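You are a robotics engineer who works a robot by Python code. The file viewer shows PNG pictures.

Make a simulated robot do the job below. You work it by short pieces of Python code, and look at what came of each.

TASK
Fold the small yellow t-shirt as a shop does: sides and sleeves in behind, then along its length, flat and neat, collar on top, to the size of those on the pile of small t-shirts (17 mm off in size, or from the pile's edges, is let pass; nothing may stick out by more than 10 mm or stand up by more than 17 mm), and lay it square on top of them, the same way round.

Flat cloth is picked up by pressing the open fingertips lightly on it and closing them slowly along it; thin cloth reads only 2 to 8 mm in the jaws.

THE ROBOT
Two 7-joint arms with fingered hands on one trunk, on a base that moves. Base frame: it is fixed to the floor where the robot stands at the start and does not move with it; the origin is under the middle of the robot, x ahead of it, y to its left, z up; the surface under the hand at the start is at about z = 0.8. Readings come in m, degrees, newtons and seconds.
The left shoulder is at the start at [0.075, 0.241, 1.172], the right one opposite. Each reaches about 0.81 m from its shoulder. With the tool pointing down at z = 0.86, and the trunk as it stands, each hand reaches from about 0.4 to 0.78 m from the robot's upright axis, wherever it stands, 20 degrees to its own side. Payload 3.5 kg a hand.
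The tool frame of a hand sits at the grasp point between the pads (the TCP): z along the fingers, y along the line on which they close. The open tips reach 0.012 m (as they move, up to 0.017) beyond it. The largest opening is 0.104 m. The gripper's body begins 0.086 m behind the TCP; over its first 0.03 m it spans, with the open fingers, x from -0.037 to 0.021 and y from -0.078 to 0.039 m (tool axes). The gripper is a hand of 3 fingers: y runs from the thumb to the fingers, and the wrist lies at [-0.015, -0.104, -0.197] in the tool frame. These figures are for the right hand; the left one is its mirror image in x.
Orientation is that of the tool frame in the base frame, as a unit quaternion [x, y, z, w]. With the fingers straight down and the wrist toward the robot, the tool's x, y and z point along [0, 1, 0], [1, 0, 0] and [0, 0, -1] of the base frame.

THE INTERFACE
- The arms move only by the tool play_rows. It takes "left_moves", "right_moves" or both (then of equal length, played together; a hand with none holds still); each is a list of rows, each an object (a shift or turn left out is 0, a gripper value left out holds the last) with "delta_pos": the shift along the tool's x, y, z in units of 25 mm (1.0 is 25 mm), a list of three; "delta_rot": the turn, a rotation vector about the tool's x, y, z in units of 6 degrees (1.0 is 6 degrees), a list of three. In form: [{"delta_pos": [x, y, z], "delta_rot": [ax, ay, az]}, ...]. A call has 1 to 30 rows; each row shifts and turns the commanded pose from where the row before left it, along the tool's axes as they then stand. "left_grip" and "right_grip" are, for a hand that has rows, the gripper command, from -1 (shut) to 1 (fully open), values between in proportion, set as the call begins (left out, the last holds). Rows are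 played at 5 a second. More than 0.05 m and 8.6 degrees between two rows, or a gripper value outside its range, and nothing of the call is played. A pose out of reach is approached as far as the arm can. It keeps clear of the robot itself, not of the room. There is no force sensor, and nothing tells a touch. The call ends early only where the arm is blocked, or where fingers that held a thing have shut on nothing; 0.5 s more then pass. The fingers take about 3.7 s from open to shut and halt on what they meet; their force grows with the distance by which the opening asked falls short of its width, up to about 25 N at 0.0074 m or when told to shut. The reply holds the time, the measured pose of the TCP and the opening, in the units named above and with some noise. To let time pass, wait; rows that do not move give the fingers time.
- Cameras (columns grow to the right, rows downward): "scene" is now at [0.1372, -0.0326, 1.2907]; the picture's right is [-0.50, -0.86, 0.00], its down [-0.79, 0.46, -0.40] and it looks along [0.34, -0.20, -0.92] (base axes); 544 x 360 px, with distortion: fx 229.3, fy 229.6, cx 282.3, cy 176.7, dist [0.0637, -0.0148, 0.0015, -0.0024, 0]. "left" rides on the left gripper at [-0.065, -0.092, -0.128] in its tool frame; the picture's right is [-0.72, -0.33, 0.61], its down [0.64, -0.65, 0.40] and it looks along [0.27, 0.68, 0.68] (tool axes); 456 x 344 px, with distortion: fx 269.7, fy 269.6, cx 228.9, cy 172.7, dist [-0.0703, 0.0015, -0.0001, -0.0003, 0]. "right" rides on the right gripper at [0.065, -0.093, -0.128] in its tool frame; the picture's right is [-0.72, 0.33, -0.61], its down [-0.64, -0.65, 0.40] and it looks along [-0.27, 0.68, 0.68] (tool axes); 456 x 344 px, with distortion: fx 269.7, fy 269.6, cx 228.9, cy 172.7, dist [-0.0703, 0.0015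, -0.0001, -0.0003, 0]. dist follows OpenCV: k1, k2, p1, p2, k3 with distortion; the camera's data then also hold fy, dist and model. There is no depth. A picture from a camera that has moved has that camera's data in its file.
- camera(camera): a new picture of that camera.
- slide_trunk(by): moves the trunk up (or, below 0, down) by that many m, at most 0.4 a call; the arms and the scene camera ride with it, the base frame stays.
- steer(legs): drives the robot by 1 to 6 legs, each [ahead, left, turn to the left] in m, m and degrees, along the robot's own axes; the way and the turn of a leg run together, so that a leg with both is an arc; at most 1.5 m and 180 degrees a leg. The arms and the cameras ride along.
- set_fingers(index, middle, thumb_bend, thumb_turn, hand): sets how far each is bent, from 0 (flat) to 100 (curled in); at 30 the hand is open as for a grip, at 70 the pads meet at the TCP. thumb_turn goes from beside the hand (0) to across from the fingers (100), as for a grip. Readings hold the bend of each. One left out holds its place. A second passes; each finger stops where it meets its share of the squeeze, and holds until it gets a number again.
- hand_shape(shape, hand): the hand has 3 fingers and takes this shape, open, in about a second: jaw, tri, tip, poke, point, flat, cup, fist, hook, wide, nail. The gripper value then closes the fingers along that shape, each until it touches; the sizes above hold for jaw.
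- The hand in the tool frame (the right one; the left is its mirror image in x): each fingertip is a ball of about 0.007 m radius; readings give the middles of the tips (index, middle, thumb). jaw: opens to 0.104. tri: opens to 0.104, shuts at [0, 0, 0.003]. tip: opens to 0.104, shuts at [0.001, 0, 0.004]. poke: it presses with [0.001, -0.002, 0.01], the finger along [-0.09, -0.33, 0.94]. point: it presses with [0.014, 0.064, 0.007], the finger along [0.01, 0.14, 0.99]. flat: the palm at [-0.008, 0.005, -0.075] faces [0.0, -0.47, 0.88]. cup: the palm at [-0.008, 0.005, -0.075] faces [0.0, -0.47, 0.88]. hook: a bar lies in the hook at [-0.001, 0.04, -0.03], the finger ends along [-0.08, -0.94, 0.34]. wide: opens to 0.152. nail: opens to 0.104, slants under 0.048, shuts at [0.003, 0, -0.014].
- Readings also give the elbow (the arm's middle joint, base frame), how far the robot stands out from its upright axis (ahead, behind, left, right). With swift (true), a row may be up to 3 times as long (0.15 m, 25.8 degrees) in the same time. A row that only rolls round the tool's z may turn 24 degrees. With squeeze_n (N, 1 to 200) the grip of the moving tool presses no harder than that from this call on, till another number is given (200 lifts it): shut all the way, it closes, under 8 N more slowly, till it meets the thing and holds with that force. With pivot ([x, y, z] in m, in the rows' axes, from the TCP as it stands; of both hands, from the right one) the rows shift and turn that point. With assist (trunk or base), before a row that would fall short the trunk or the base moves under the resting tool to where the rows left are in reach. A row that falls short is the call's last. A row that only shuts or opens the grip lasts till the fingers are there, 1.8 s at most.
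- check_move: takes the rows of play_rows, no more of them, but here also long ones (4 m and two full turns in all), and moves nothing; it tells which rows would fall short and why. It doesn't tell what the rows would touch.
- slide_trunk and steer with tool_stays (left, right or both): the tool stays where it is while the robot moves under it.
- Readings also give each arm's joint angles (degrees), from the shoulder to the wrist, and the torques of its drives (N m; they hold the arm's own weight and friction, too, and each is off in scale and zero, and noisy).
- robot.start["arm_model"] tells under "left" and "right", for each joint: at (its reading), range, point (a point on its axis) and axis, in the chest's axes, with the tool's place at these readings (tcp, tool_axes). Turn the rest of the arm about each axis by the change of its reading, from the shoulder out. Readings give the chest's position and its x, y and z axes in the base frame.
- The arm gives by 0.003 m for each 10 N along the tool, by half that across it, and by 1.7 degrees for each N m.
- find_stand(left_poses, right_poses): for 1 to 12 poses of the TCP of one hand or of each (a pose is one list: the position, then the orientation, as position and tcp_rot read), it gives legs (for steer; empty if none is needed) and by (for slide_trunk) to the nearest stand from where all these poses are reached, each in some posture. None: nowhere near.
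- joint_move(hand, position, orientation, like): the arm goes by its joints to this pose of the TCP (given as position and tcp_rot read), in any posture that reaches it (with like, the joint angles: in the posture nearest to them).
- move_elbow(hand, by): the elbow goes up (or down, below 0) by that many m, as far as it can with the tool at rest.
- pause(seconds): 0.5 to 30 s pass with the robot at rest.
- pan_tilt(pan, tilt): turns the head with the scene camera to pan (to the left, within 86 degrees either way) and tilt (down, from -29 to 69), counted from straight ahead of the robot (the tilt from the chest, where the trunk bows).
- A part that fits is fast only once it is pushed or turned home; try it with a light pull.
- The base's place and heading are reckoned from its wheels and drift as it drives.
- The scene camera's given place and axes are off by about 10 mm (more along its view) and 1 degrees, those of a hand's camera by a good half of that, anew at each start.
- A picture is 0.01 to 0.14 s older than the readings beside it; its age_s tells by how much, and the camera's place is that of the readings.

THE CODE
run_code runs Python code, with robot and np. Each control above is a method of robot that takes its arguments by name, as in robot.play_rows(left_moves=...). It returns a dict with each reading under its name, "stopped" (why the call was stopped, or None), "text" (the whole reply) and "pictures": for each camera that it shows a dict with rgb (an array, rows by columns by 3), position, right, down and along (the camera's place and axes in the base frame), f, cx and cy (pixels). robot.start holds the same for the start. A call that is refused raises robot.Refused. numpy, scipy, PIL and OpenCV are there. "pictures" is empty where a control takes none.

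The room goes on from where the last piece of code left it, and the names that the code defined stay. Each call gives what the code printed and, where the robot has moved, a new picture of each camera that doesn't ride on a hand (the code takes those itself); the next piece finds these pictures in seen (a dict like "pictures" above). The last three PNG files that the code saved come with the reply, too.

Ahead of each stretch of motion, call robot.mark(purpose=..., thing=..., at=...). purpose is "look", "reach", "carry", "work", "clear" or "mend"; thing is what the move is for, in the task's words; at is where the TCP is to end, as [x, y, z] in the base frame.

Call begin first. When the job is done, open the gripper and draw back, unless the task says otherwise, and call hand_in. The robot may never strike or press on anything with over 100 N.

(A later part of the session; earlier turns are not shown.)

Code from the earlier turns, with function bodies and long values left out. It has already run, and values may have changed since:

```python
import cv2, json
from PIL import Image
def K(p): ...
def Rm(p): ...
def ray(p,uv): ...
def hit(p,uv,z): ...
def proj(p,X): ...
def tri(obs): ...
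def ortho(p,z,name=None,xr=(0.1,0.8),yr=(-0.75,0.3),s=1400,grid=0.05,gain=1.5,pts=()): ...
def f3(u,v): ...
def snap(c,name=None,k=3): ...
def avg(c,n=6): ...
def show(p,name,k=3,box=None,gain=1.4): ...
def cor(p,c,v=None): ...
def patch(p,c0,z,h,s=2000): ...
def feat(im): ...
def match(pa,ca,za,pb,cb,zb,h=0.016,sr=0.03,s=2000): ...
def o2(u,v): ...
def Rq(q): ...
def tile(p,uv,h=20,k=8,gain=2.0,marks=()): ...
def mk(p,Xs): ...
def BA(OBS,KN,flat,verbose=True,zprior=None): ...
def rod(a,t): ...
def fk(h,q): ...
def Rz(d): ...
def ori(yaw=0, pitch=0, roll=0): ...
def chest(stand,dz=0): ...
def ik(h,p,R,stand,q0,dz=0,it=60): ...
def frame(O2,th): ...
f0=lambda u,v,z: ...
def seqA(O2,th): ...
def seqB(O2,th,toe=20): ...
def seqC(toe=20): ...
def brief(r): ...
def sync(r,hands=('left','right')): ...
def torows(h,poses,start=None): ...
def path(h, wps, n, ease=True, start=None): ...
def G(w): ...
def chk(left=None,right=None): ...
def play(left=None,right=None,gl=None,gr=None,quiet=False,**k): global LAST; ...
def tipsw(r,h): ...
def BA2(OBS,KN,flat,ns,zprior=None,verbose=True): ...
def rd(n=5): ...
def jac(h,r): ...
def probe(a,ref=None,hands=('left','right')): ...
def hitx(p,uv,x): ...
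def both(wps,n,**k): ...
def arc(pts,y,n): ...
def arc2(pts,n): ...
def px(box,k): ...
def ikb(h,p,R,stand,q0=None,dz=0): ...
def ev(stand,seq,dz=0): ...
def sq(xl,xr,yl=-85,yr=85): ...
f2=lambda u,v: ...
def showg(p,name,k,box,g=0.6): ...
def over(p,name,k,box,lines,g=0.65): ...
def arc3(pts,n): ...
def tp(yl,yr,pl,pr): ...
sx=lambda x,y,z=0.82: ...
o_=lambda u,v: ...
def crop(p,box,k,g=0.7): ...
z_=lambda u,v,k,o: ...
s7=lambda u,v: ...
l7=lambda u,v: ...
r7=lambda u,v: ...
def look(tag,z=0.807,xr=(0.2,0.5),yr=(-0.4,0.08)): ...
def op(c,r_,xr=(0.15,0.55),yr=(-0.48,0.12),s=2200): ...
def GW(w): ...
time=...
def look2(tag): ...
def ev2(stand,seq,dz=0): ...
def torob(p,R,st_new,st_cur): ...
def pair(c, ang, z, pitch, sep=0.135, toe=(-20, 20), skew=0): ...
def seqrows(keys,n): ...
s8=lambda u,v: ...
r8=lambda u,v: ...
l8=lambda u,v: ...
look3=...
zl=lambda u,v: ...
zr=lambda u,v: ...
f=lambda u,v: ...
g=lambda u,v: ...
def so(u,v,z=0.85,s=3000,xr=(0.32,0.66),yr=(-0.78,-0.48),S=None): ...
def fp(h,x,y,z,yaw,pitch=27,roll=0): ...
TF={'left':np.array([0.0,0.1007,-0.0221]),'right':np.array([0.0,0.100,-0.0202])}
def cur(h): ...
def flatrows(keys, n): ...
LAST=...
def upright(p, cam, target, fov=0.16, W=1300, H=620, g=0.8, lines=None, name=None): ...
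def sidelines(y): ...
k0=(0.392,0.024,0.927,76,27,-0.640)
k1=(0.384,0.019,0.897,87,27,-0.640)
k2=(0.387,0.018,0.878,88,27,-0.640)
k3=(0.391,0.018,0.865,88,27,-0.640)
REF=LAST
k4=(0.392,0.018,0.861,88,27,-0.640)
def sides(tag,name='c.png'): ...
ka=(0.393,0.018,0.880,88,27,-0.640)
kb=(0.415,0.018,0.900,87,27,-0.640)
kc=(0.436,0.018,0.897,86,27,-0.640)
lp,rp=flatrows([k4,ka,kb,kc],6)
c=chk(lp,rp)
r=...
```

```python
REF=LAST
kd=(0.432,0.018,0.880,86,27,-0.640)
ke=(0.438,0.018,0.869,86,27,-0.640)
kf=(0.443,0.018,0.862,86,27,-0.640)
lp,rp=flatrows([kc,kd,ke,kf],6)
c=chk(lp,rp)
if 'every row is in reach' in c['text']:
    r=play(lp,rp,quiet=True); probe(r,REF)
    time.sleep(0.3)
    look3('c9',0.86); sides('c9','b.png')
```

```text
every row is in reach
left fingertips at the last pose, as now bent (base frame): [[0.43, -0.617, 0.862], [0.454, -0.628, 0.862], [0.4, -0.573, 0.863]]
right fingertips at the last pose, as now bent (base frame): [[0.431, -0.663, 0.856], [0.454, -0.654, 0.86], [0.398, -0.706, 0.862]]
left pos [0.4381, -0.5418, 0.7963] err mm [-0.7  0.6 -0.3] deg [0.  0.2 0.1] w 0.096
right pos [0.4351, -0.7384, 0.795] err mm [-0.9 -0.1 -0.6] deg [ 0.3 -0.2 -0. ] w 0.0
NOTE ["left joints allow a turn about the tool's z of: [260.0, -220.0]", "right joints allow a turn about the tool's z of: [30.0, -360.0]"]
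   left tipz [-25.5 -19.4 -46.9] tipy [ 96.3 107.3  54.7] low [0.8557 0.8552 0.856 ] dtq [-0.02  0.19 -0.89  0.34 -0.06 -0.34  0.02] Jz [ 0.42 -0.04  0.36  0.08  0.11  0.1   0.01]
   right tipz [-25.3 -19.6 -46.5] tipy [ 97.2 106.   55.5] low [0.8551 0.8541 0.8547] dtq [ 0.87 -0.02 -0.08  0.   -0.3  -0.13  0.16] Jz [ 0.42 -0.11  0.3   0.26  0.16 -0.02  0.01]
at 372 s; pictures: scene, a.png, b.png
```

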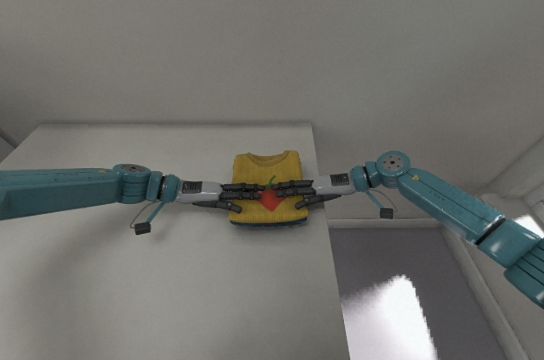

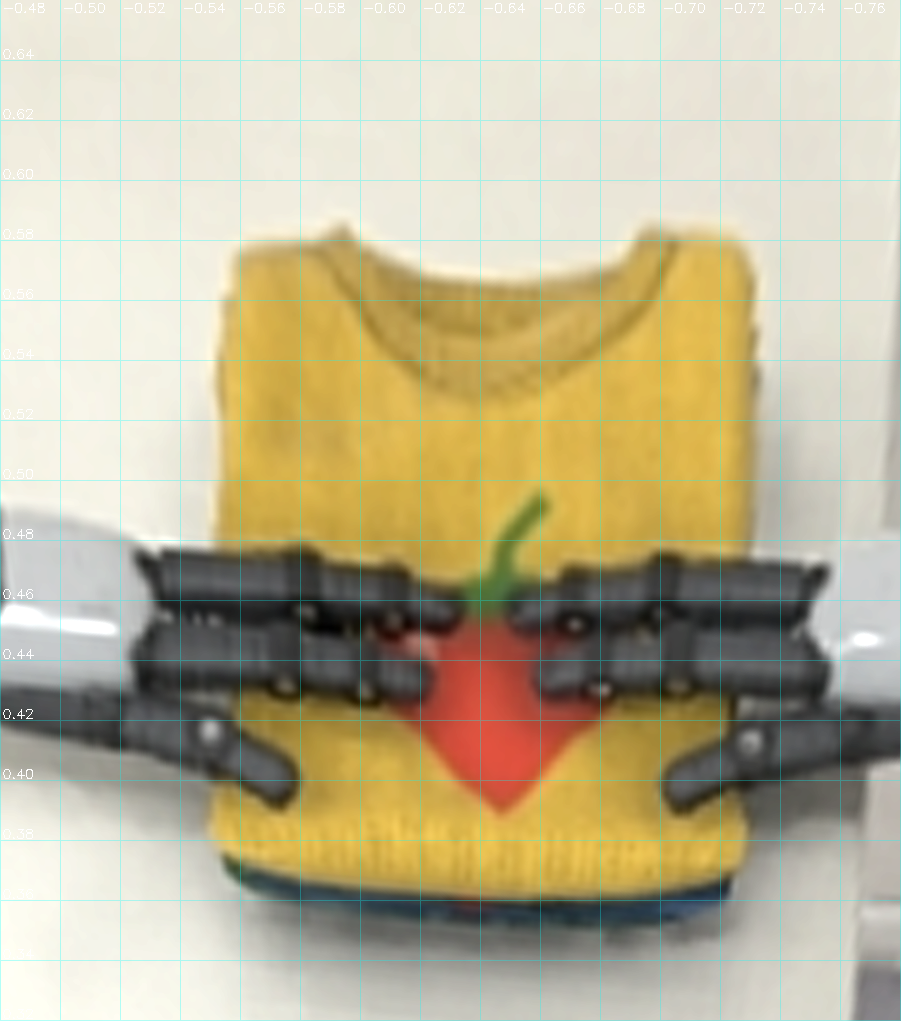

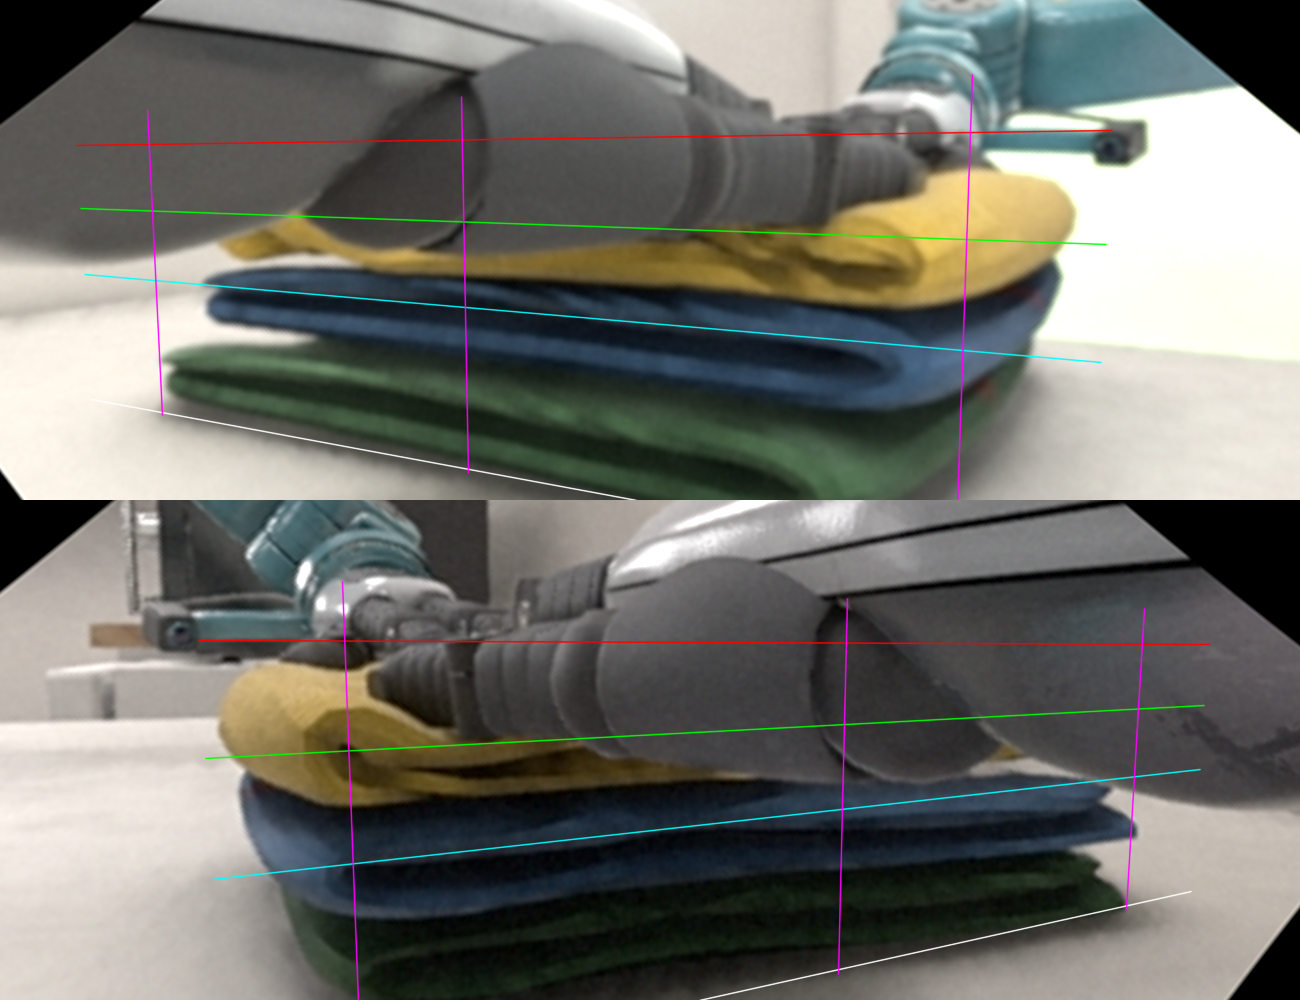

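```python
REF=LAST
keys=[kf,(0.444,0.018,0.880,86,27,-0.640),(0.466,0.018,0.894,84,27,-0.640),(0.487,0.018,0.884,82,27,-0.640),(0.492,0.018,0.870,82,27,-0.640),(0.497,0.018,0.8635,82,27,-0.640)]
lp,rp=flatrows(keys,10); kg=keys[-1]
c=chk(lp,rp)
if 'every row is in reach' in c['text']:
    robot.mark(purpose='work',thing='small yellow t-shirt',at=[float(v) for v in lp[-1][0]])
    r=play(lp,rp,quiet=True); probe(r,REF)
    time.sleep(0.3)
    look3('d0',0.86); sides('d0','b.png')
```

```text
every row is in reach
left fingertips at the last pose, as now bent (base frame): [[0.485, -0.618, 0.862], [0.508, -0.627, 0.864], [0.448, -0.575, 0.866]]
right fingertips at the last pose, as now bent (base frame): [[0.484, -0.662, 0.865], [0.508, -0.655, 0.862], [0.448, -0.703, 0.863]]
left pos [0.4864, -0.5425, 0.7973] err mm [-0.9  0.4 -0.8] deg [ 0.1  0.4 -0.1] w 0.0
right pos [0.4839, -0.7376, 0.7963] err mm [-0.5  0.  -0.8] deg [0.3 0.2 0.3] w 0.096
NOTE ["left joints allow a turn about the tool's z of: [40.0, -230.0]", "right joints allow a turn about the tool's z of: [30.0, -50.0]"]
   left tipz [-23.9 -19.4 -47.7] tipy [ 96.  107.3  55.6] low [0.8551 0.856  0.8582] dtq [ 0.43 -0.02  0.27 -1.08  0.15  0.24 -0.04] Jz [ 0.47 -0.04  0.36  0.05  0.12  0.09  0.01]
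   right tipz [-24.4 -20.7 -46.5] tipy [ 95.5 105.4  56.2] low [0.8548 0.8559 0.8565] dtq [ 1.2  -1.38 -0.28  0.01  0.18  0.12 -0.14] Jz [ 0.47 -0.1   0.3   0.25  0.16 -0.01  0.01]
at 375 s; pictures: scene, a.png, b.png
```

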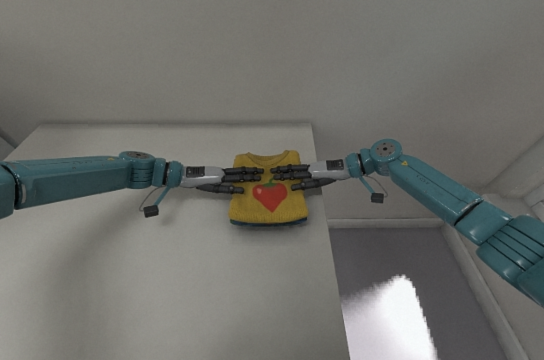

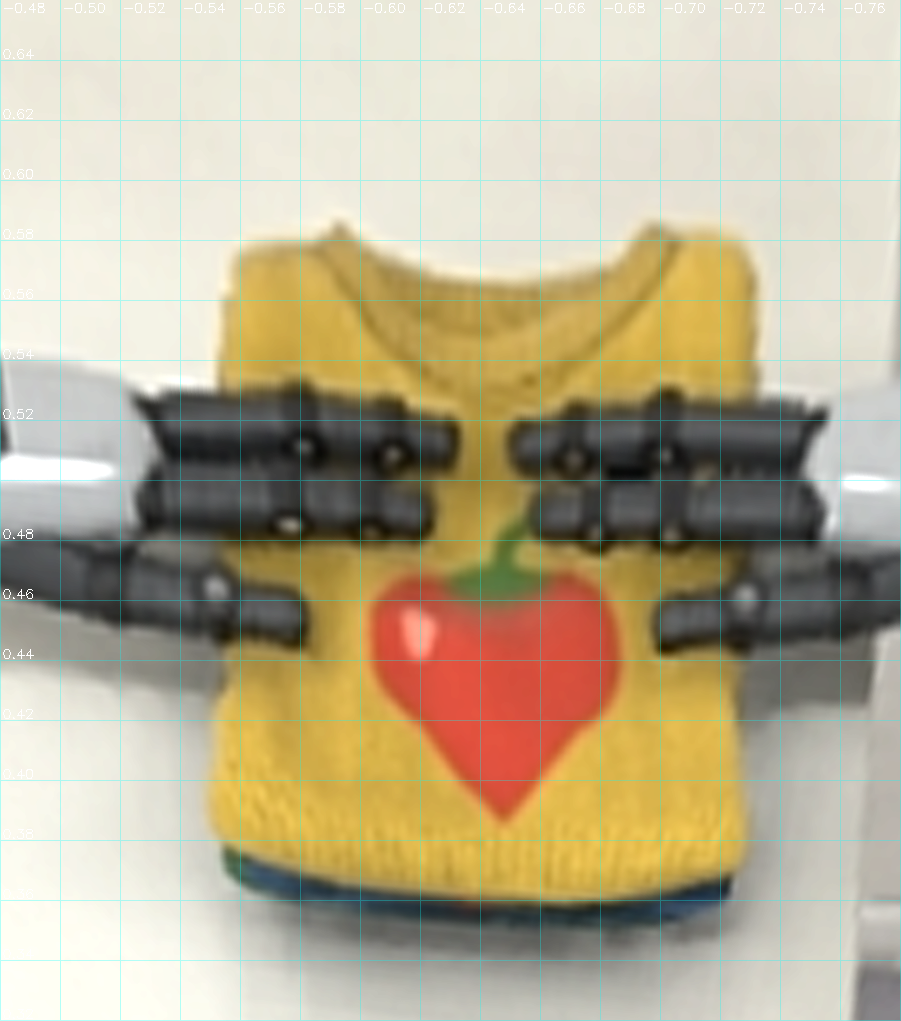

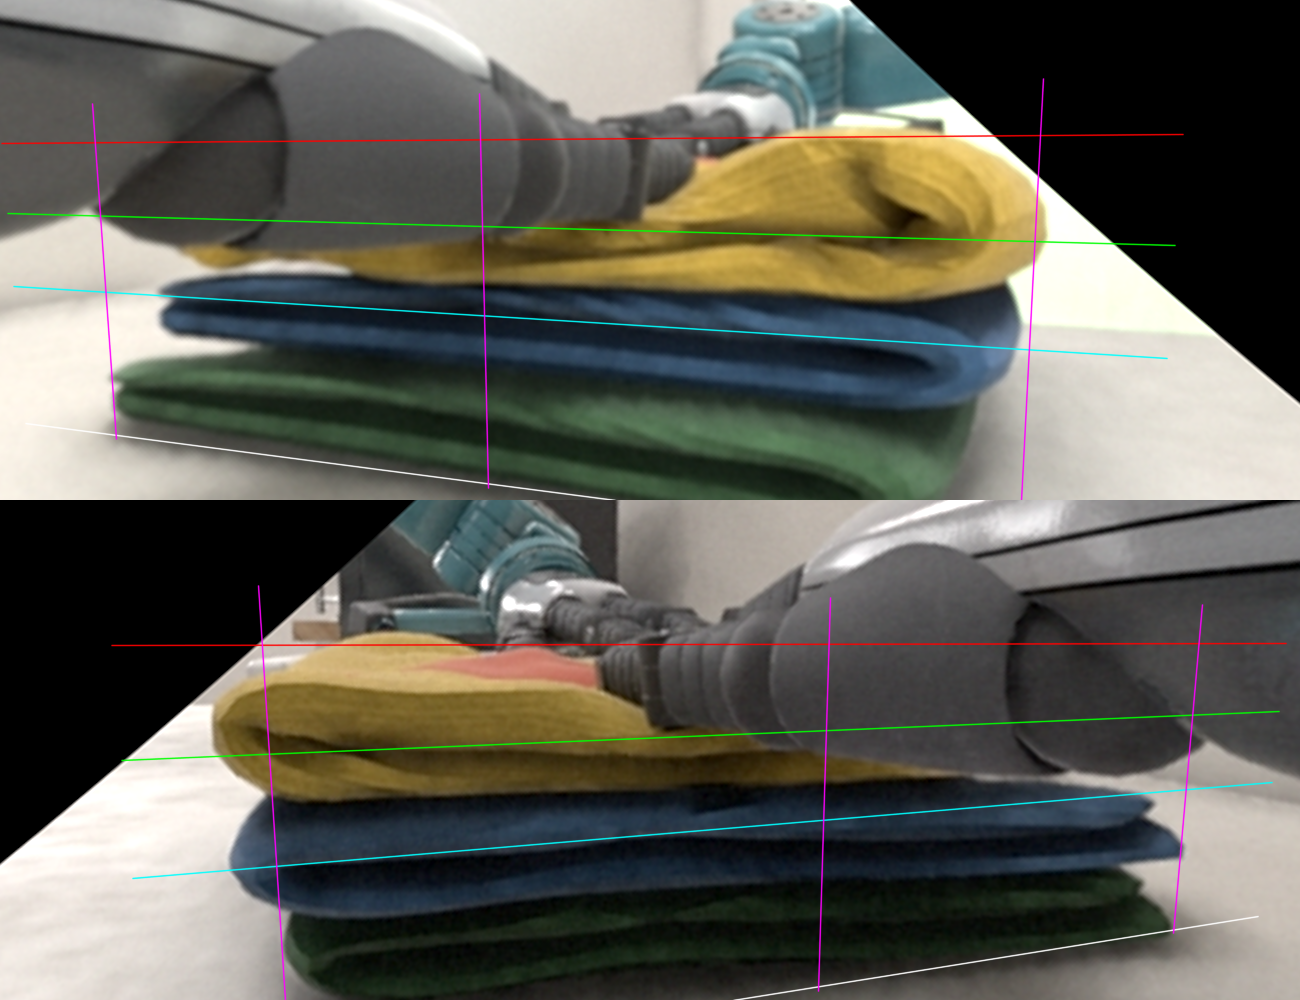

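```python
REF=LAST
keys=[kg,(0.498,0.018,0.881,82,27,-0.640),(0.522,0.018,0.896,80,27,-0.640),(0.547,0.018,0.886,78,27,-0.640),(0.553,0.018,0.872,78,27,-0.640),(0.558,0.018,0.8635,78,27,-0.640)]
lp,rp=flatrows(keys,10); kh=keys[-1]
c=chk(lp,rp)
if 'every row is in reach' in c['text']:
    robot.mark(purpose='work',thing='small yellow t-shirt',at=[float(v) for v in lp[-1][0]])
    r=play(lp,rp,quiet=True); probe(r,REF)
    time.sleep(0.3)
    look3('d1',0.86); sides('d1','b.png')
```

```text
every row is in reach
left fingertips at the last pose, as now bent (base frame): [[0.546, -0.619, 0.862], [0.569, -0.626, 0.863], [0.508, -0.579, 0.865]]
right fingertips at the last pose, as now bent (base frame): [[0.545, -0.661, 0.862], [0.569, -0.656, 0.862], [0.507, -0.699, 0.864]]
left pos [0.5419, -0.5425, 0.7971] err mm [-0.9  1.3 -1. ] deg [0.1 0.4 0. ] w 0.0
right pos [0.5395, -0.7366, 0.7957] err mm [-0.4 -0.  -1.4] deg [0.  0.1 0.3] w 0.096
NOTE ["left joints allow a turn about the tool's z of: [10.0, -190.0]", "right joints allow a turn about the tool's z of: [30.0, -10.0]"]
   left tipz [-23.9 -19.4 -47.7] tipy [ 96.  107.3  55.6] low [0.8548 0.8557 0.858 ] dtq [ 0.9  -0.2  -1.17 -0.21  0.14 -0.24  0.02] Jz [ 0.52 -0.05  0.31 -0.    0.14  0.08  0.01]
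   right tipz [-24.7 -20.7 -46.5] tipy [ 95.5 105.4  56.2] low [0.8541 0.855  0.8557] dtq [ 2.61 -1.25 -0.84 -0.19  0.03  0.11  0.  ] Jz [ 0.52 -0.09  0.28  0.26  0.17  0.01  0.01]
at 378 s; pictures: scene, a.png, b.png
```

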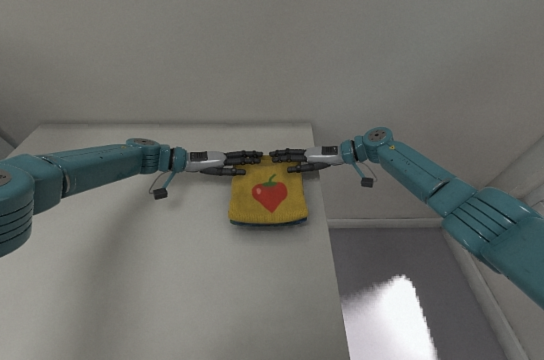

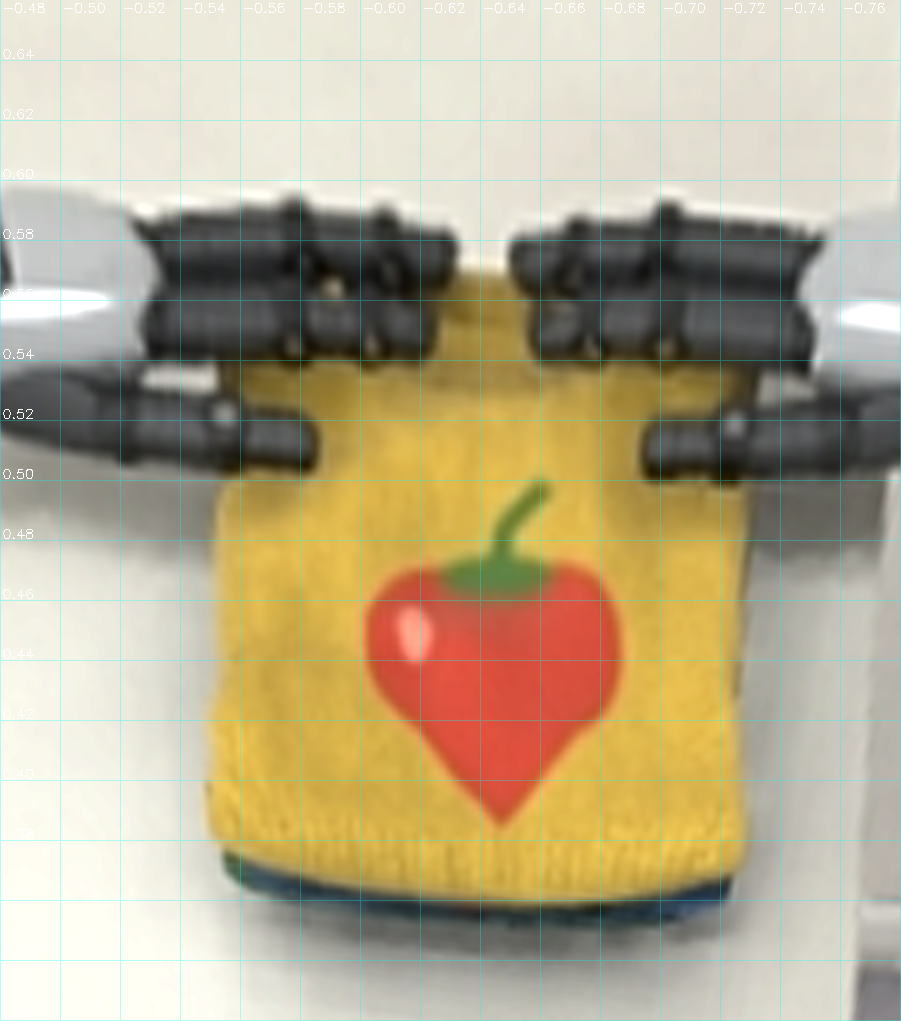

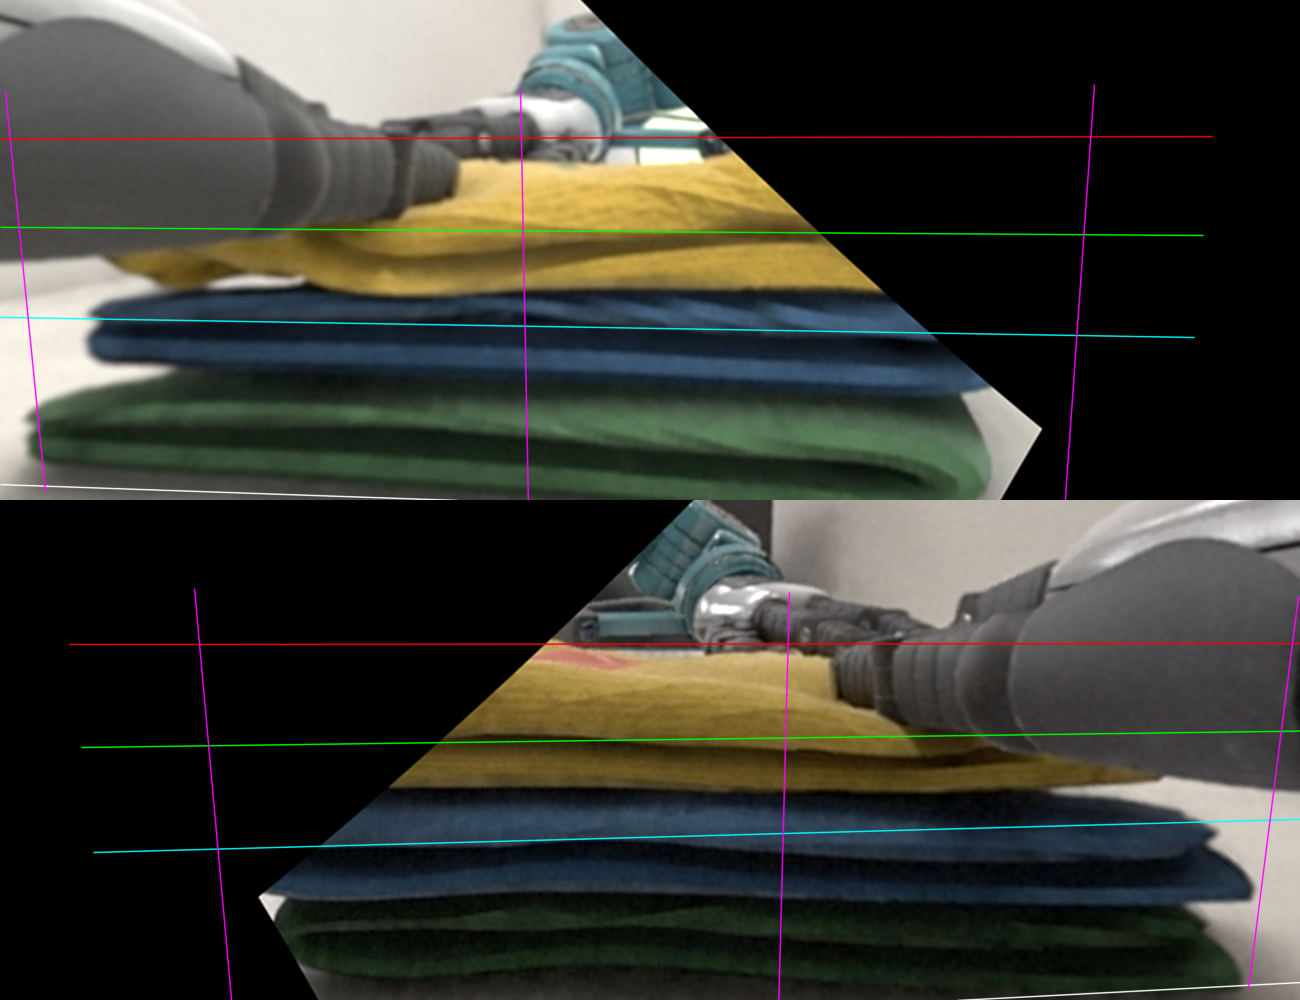

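```python
keys=[kh,(0.557,0.018,0.882,78,27,-0.640),(0.525,0.019,0.905,80,27,-0.640),(0.465,0.021,0.908,83,27,-0.640),(0.415,0.022,0.903,85,27,-0.640)]
lp,rp=flatrows(keys,9); ki=keys[-1]
c=chk(lp,rp)
if 'every row is in reach' in c['text']:
    robot.mark(purpose='work',thing='small yellow t-shirt',at=[float(v) for v in fp('left',0.405,-0.618,0.862,-86)[0]])
    r=play(lp,rp,quiet=True); probe(r)
    time.sleep(0.3)
    look3('d2',0.86); sides('d2','b.png')
```

```text
every row is in reach
left fingertips at the last pose, as now bent (base frame): [[0.403, -0.613, 0.902], [0.426, -0.623, 0.903], [0.371, -0.569, 0.905]]
right fingertips at the last pose, as now bent (base frame): [[0.403, -0.667, 0.901], [0.425, -0.658, 0.901], [0.37, -0.709, 0.903]]
left pos [0.4085, -0.5379, 0.8373] err mm [-0.9  0.6 -0.3] deg [ 0.2 -0.   0.3] w 0.0
right pos [0.4064, -0.7427, 0.8359] err mm [-0.2 -0.5 -0.7] deg [-0.   0.1  0. ] w 0.096
NOTE ["left joints allow a turn about the tool's z of: [260.0, -200.0]", "right joints allow a turn about the tool's z of: [40.0, -360.0]"]
   left tipz [-23.9 -19.4 -47.7] tipy [ 96.  107.3  55.6] low [0.895  0.8961 0.8979]
   right tipz [-24.7 -20.7 -46.5] tipy [ 95.5 105.4  56.2] low [0.8943 0.8951 0.8959]
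at 380 s; pictures: scene, a.png, b.png
```

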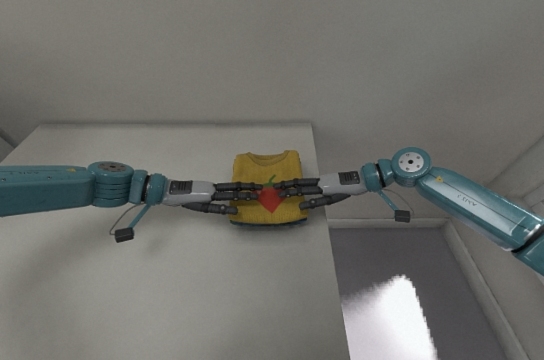

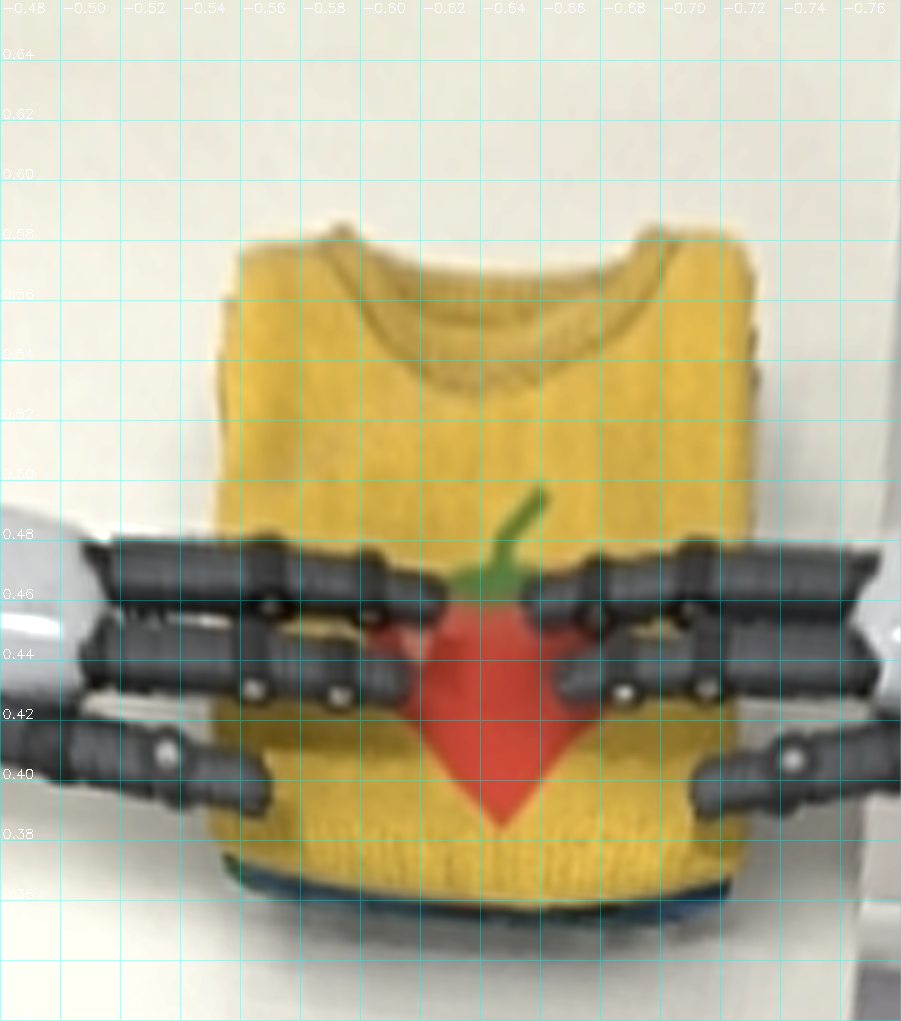

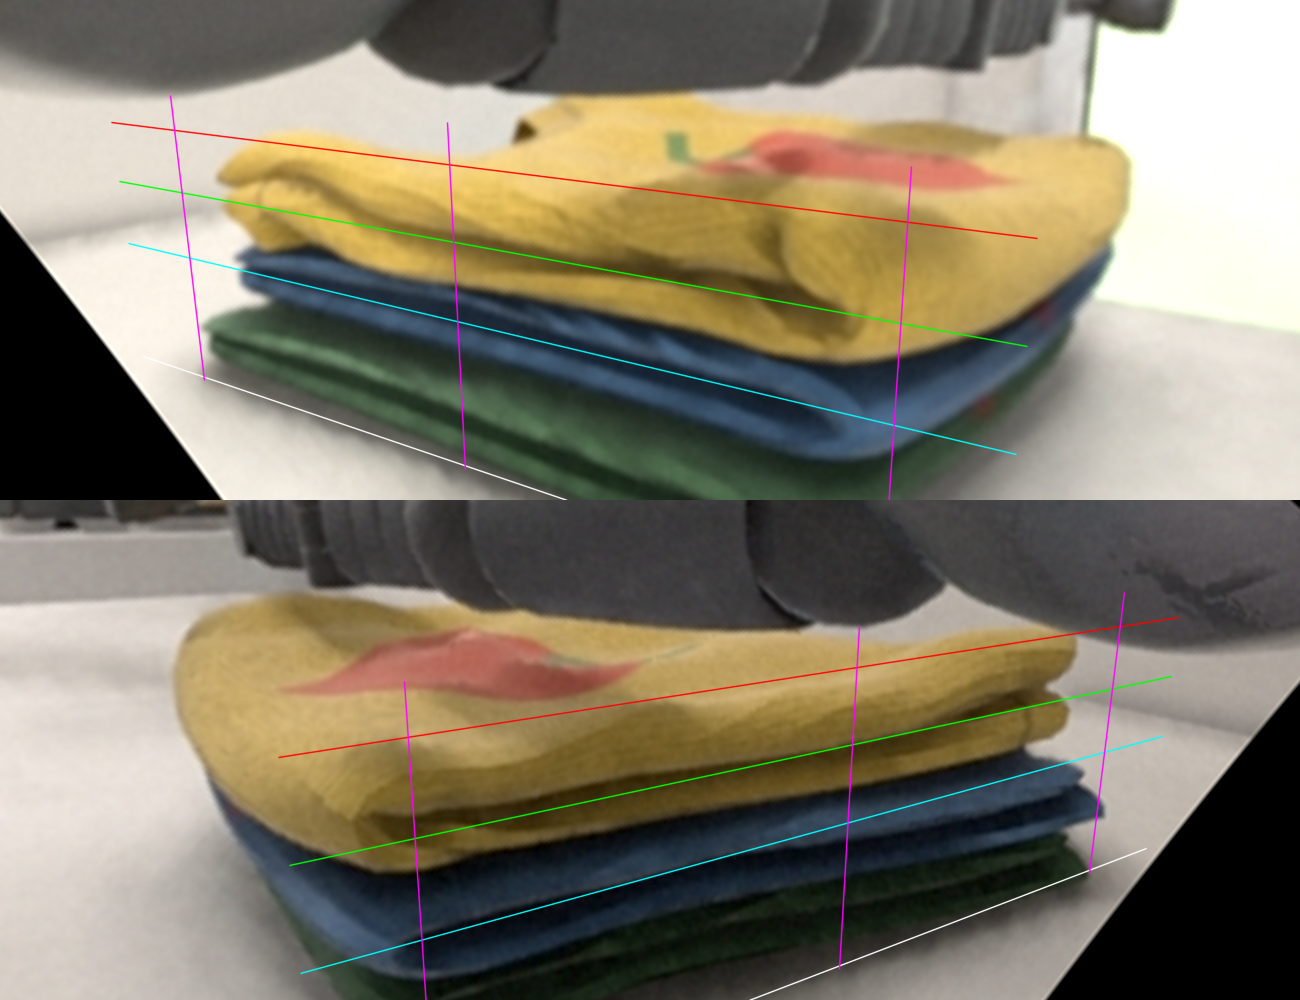

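```python
REF=LAST
keys=[ki,(0.402,0.019,0.885,87,27,-0.640),(0.400,0.018,0.870,87,27,-0.640),(0.401,0.018,0.8595,87,27,-0.640)]
lp,rp=flatrows(keys,6); kj=keys[-1]
c=chk(lp,rp)
if 'every row is in reach' in c['text']:
    r=play(lp,rp,quiet=True); probe(r,REF)
    time.sleep(0.3)
    look3('d3',0.86); sides('d3','b.png')
    r=robot.pause(seconds=2); LAST=r; probe(r,REF)
```

```text
every row is in reach
left fingertips at the last pose, as now bent (base frame): [[0.389, -0.617, 0.859], [0.411, -0.627, 0.86], [0.358, -0.571, 0.861]]
right fingertips at the last pose, as now bent (base frame): [[0.389, -0.664, 0.858], [0.411, -0.654, 0.858], [0.357, -0.706, 0.86]]
left pos [0.3973, -0.5412, 0.7939] err mm [-0.9  1.2 -0.2] deg [ 0.  -0.  -0.1] w 0.0
right pos [0.395, -0.7383, 0.7925] err mm [-0.4  0.1 -0.6] deg [ 0.1  0.2 -0.1] w 0.096
NOTE ["left joints allow a turn about the tool's z of: [250.0, -210.0]", "right joints allow a turn about the tool's z of: [30.0, -250.0]"]
   left tipz [-23.9 -19.4 -47.7] tipy [ 96.  107.3  55.6] low [0.8517 0.8528 0.8546] dtq [-0.2   1.94 -0.37  0.37 -0.1  -0.16 -0.04] Jz [ 0.38 -0.04  0.36  0.12  0.1   0.11  0.01]
   right tipz [-24.7 -20.7 -46.5] tipy [ 95.5 105.4  56.2] low [0.851  0.8519 0.8526] dtq [-1.41  1.18 -0.15  0.06 -0.21  0.08  0.03] Jz [ 0.38 -0.12  0.29  0.26  0.15 -0.03  0.01]
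   left tipz [-25.7 -20.1 -47.7] tipy [ 97.1 106.3  55.6] low [0.8538 0.853  0.8546] dtq [-0.06  1.38 -0.53  0.27 -0.11 -0.13 -0.04] Jz [ 0.38 -0.04  0.36  0.12  0.09  0.11  0.01]
   right tipz [-24.8 -20.3 -46.5] tipy [ 95.8 106.6  56.2] low [0.8513 0.8521 0.8527] dtq [-1.38  0.53 -0.22 -0.38 -0.12  0.09  0.02] Jz [ 0.38 -0.12  0.29  0.26  0.15 -0.03  0.01]
at 384 s; pictures: scene, a.png, b.png
```

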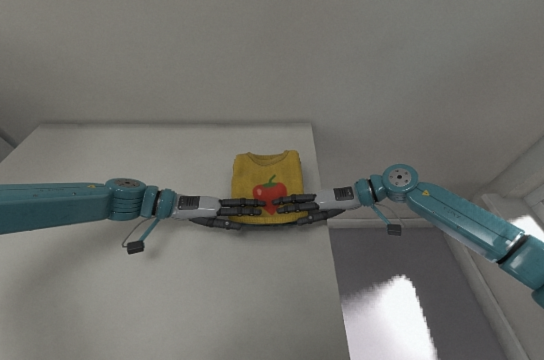

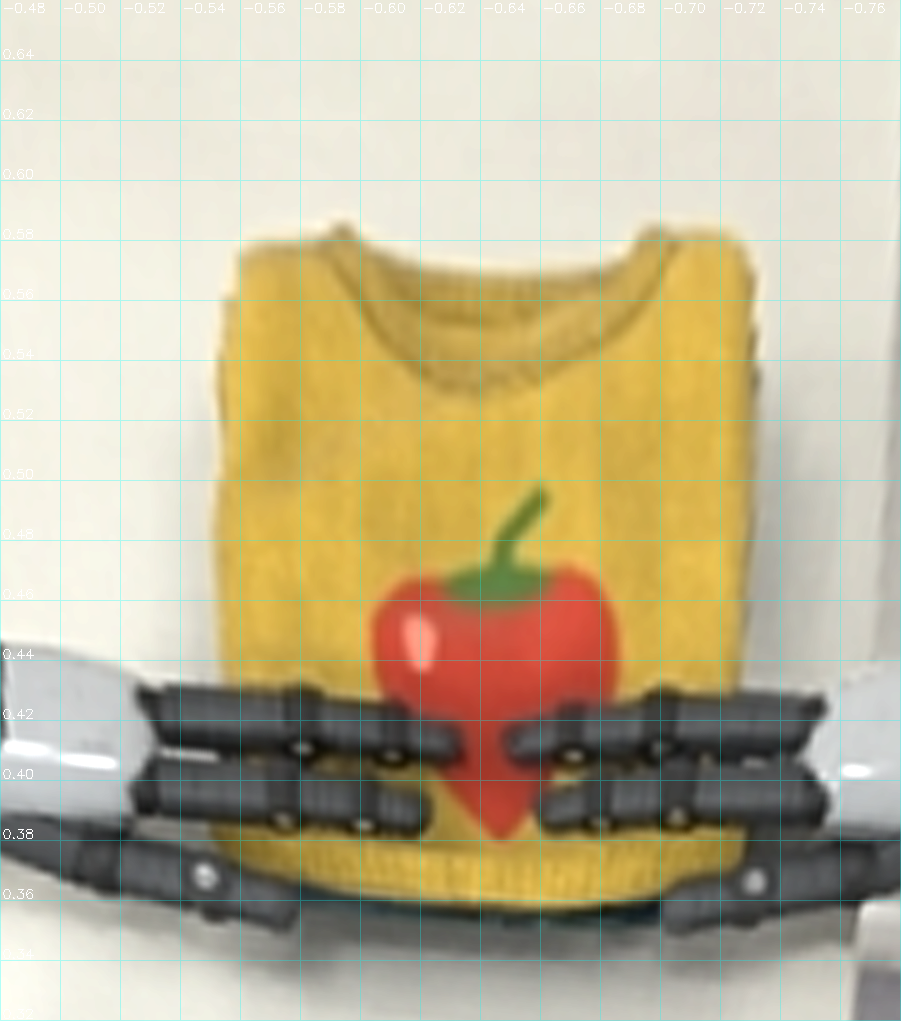

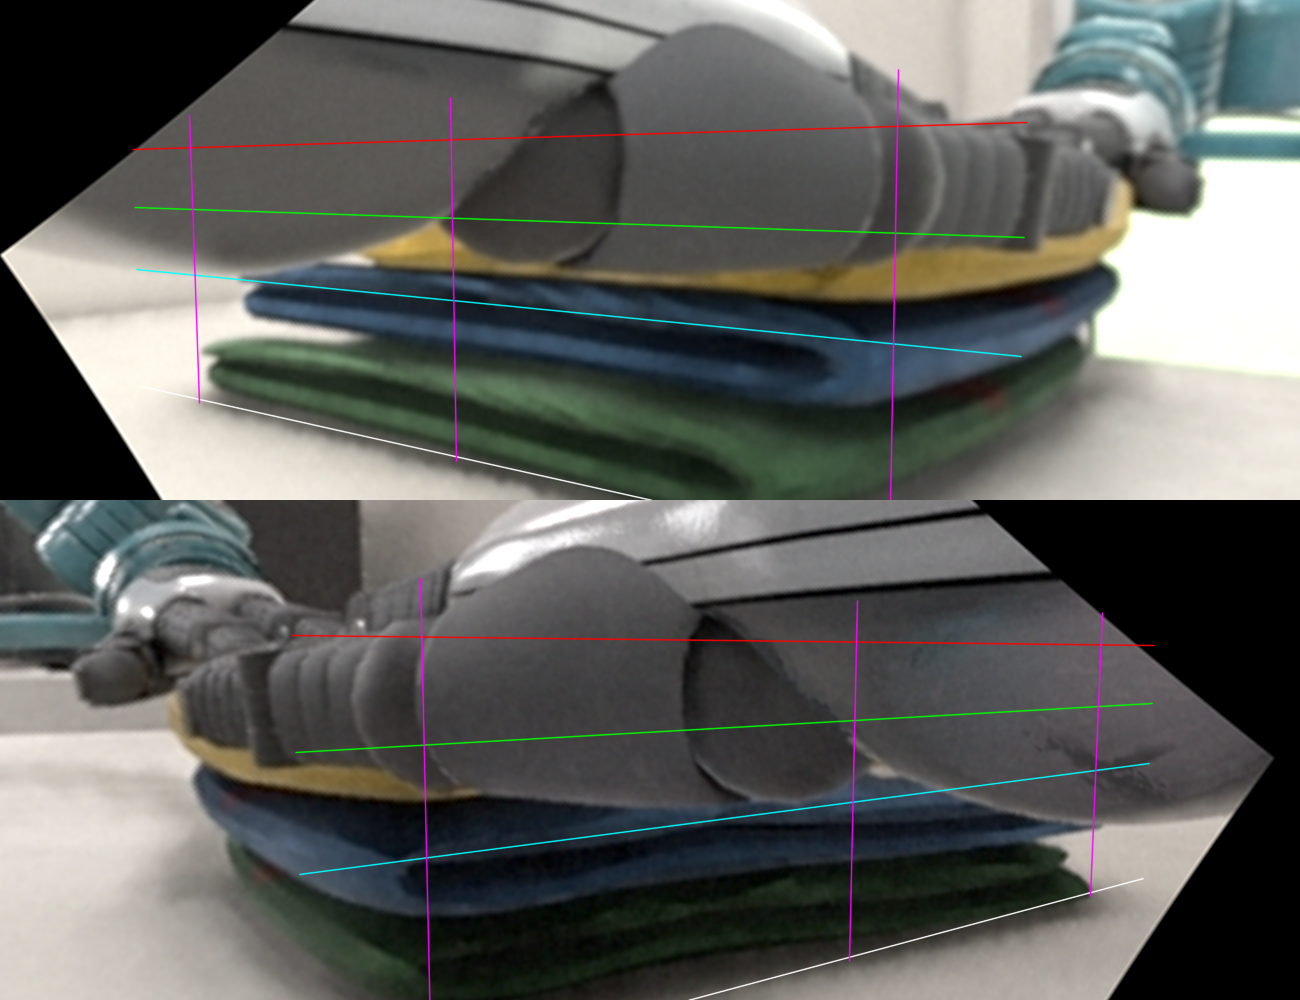

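```python
keys=[kj,(0.401,0.019,0.880,87,27,-0.640),(0.400,0.035,0.900,86,27,-0.640),(0.398,0.085,0.908,82,27,-0.640),(0.395,0.135,0.910,76,27,-0.640)]
lp,rp=flatrows(keys,9); kk=keys[-1]
c=chk(lp,rp)
if 'every row is in reach' in c['text']:
    robot.mark(purpose='clear',thing='small yellow t-shirt',at=[float(v) for v in lp[-1][0]])
    r=play(lp,rp,quiet=True); probe(r)
    time.sleep(0.5)
    look3('d4',0.86); sides('d4','b.png')
```

```text
every row is in reach
left fingertips at the last pose, as now bent (base frame): [[0.383, -0.502, 0.911], [0.405, -0.508, 0.91], [0.344, -0.463, 0.912]]
right fingertips at the last pose, as now bent (base frame): [[0.382, -0.778, 0.908], [0.407, -0.773, 0.908], [0.343, -0.814, 0.91]]
left pos [0.3763, -0.4271, 0.8442] err mm [-0.8  0.3 -0.4] deg [ 0.1  0.2 -0. ] w 0.0
right pos [0.3741, -0.8533, 0.8427] err mm [-0.  -0.4 -0.9] deg [-0.1 -0.  -0.1] w 0.096
NOTE ["left joints allow a turn about the tool's z of: [250.0, -190.0]", "right joints allow a turn about the tool's z of: [30.0, -310.0]"]
   left tipz [-23.9 -16.3 -47.7] tipy [ 96.8 103.2  55.6] low [0.9023 0.8984 0.905 ]
   right tipz [-24.9 -20.3 -46.5] tipy [ 97.1 106.6  56.2] low [0.9019 0.9021 0.9026]
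at 386 s; pictures: scene, a.png, b.png
```

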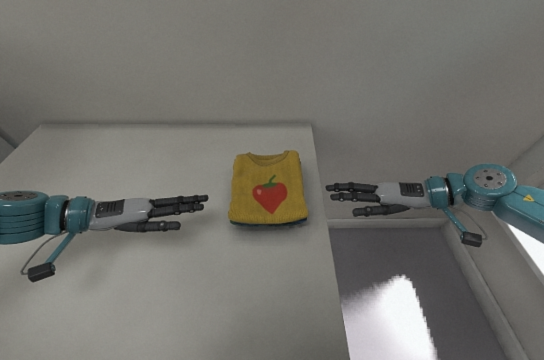

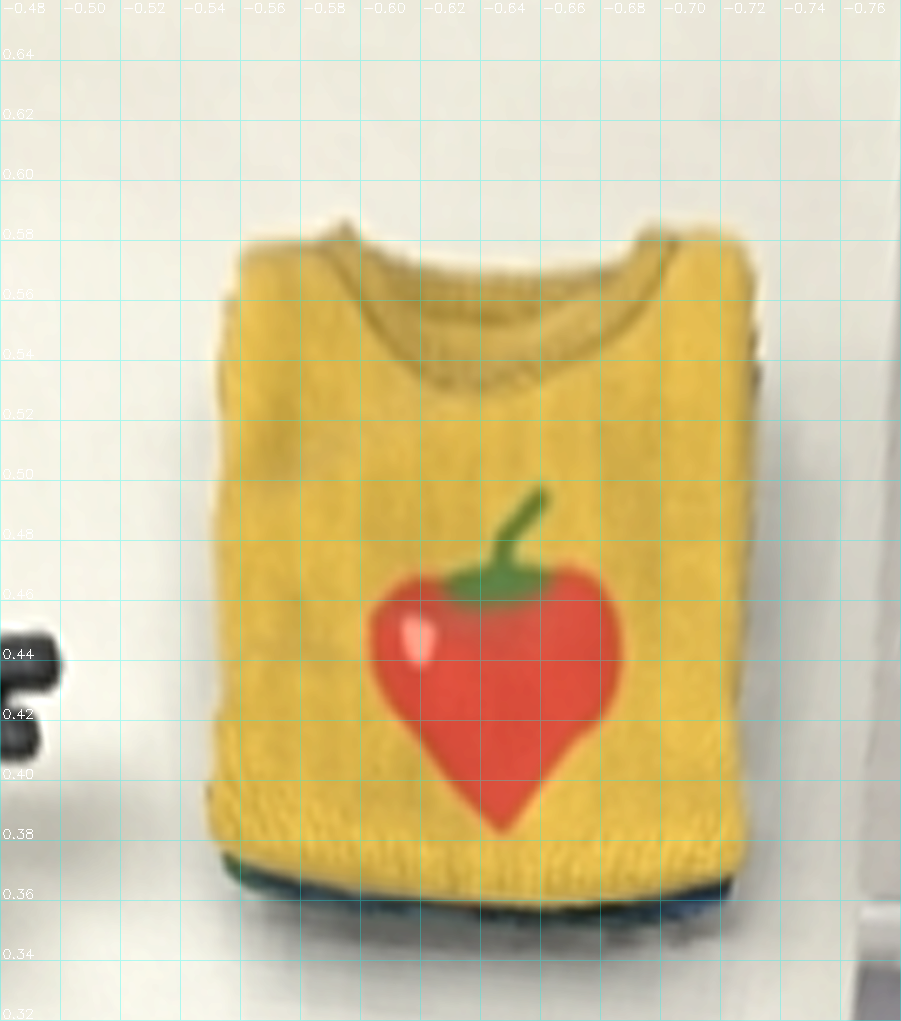

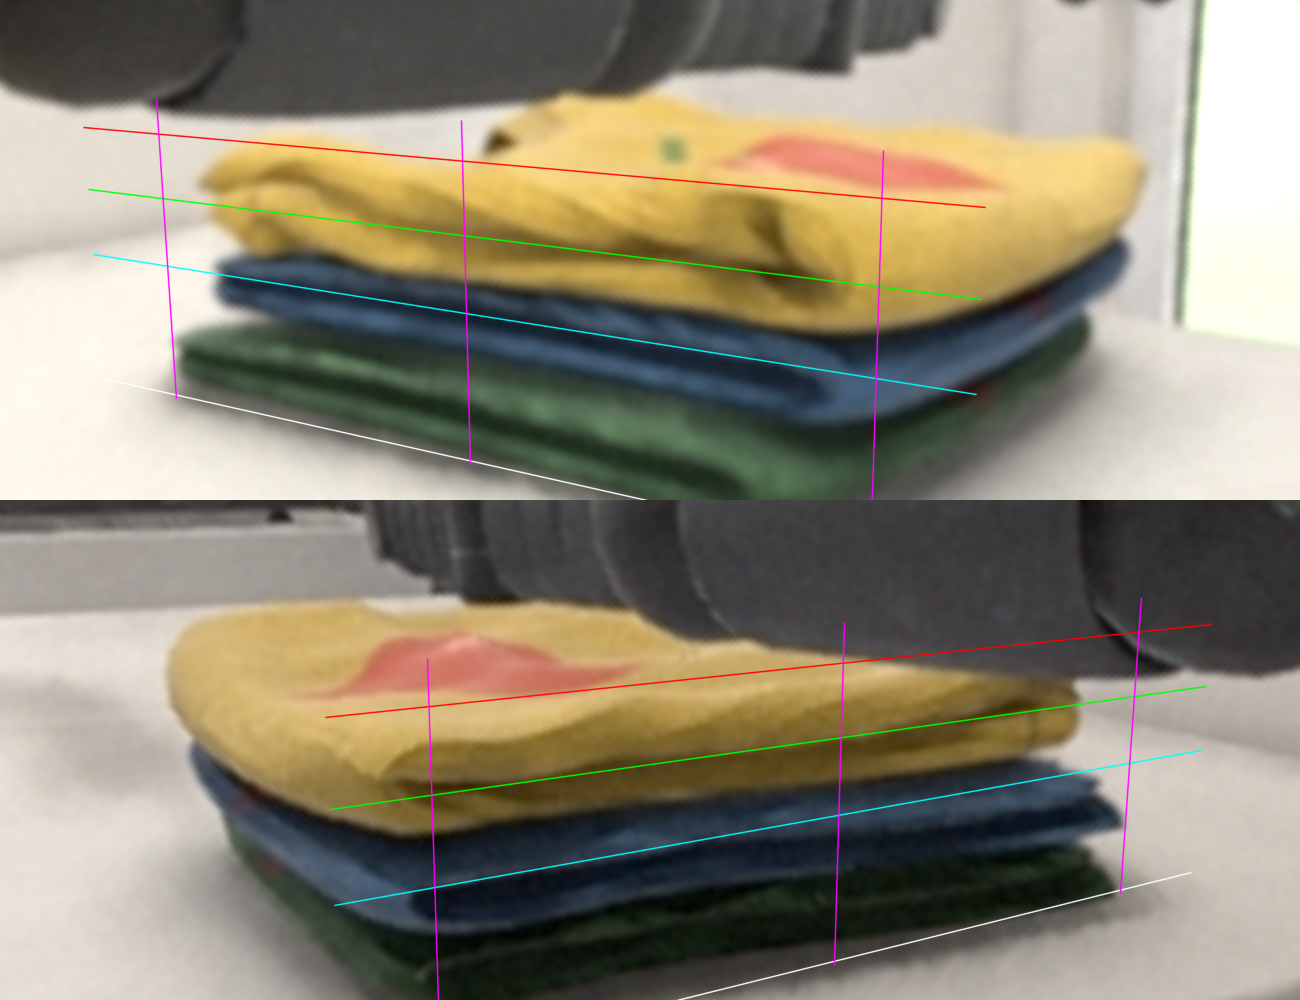

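```python
S=avg('scene',24); Sc=cor(S,'scene'); print(Sc['position'])
Lq=avg('left',10); Rq2=avg('right',10)
a=upright(Lq,'left',(0.47,-0.62,0.85),fov=0.15,W=1600,H=560,g=1.0,name='UL')
b=upright(Rq2,'right',(0.47,-0.66,0.85),fov=0.15,W=1600,H=560,name='UR')
Image.fromarray(np.vstack([a,b])).save('b.png')
ortho(Sc,0.86,'a.png',xr=(0.34,0.61),yr=(-0.76,-0.52),s=4000,grid=0.02,gain=1.7)
# outline of the yellow shirt at its mid height
xs=np.arange(0.33,0.63,0.0005); ys=np.arange(-0.77,-0.51,0.0005)
X,Y=np.meshgrid(xs,ys,indexing='ij')
uv=proj(Sc,np.stack([X,Y,np.full_like(X,0.859)],-1).reshape(-1,3)).astype(np.float32).reshape(*X.shape,2)
im=cv2.remap(S['rgb'].astype(np.float32),uv[...,0],uv[...,1],cv2.INTER_LINEAR)
m=((im[...,0]-im[...,2])>40).astype(np.uint8)
cn=max(cv2.findContours(m,cv2.RETR_EXTERNAL,cv2.CHAIN_APPROX_NONE)[0],key=len)[:,0]
Pc=np.stack([xs[cn[:,1]],ys[cn[:,0]]],1)
print('x',Pc[:,0].min(),Pc[:,0].max(),'y',Pc[:,1].min(),Pc[:,1].max())
print(cv2.minAreaRect((Pc*1000).astype(np.float32)))
for x in (0.39,0.43,0.47,0.51,0.55):
    s_=Pc[abs(Pc[:,0]-x)<0.001]; print(x,round(s_[:,1].max(),4),round(s_[:,1].min(),4),round(np.ptp(s_[:,1]),4))
```

```text
[ 0.1170679  -0.64752599  1.31286474]
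x 0.35950000000000004 0.5845000000000002 y -0.7310000000000043 -0.5485000000000244
((472.73785400390625, -639.8837890625), (180.2089080810547, 225.93106079101562), 89.08334350585938)
0.39 -0.5485 -0.728 0.1795
0.43 -0.5535 -0.7255 0.172
0.47 -0.5515 -0.7285 0.177
0.51 -0.5535 -0.7305 0.177
0.55 -0.554 -0.731 0.177
at 386 s; pictures: b.png, a.png
```

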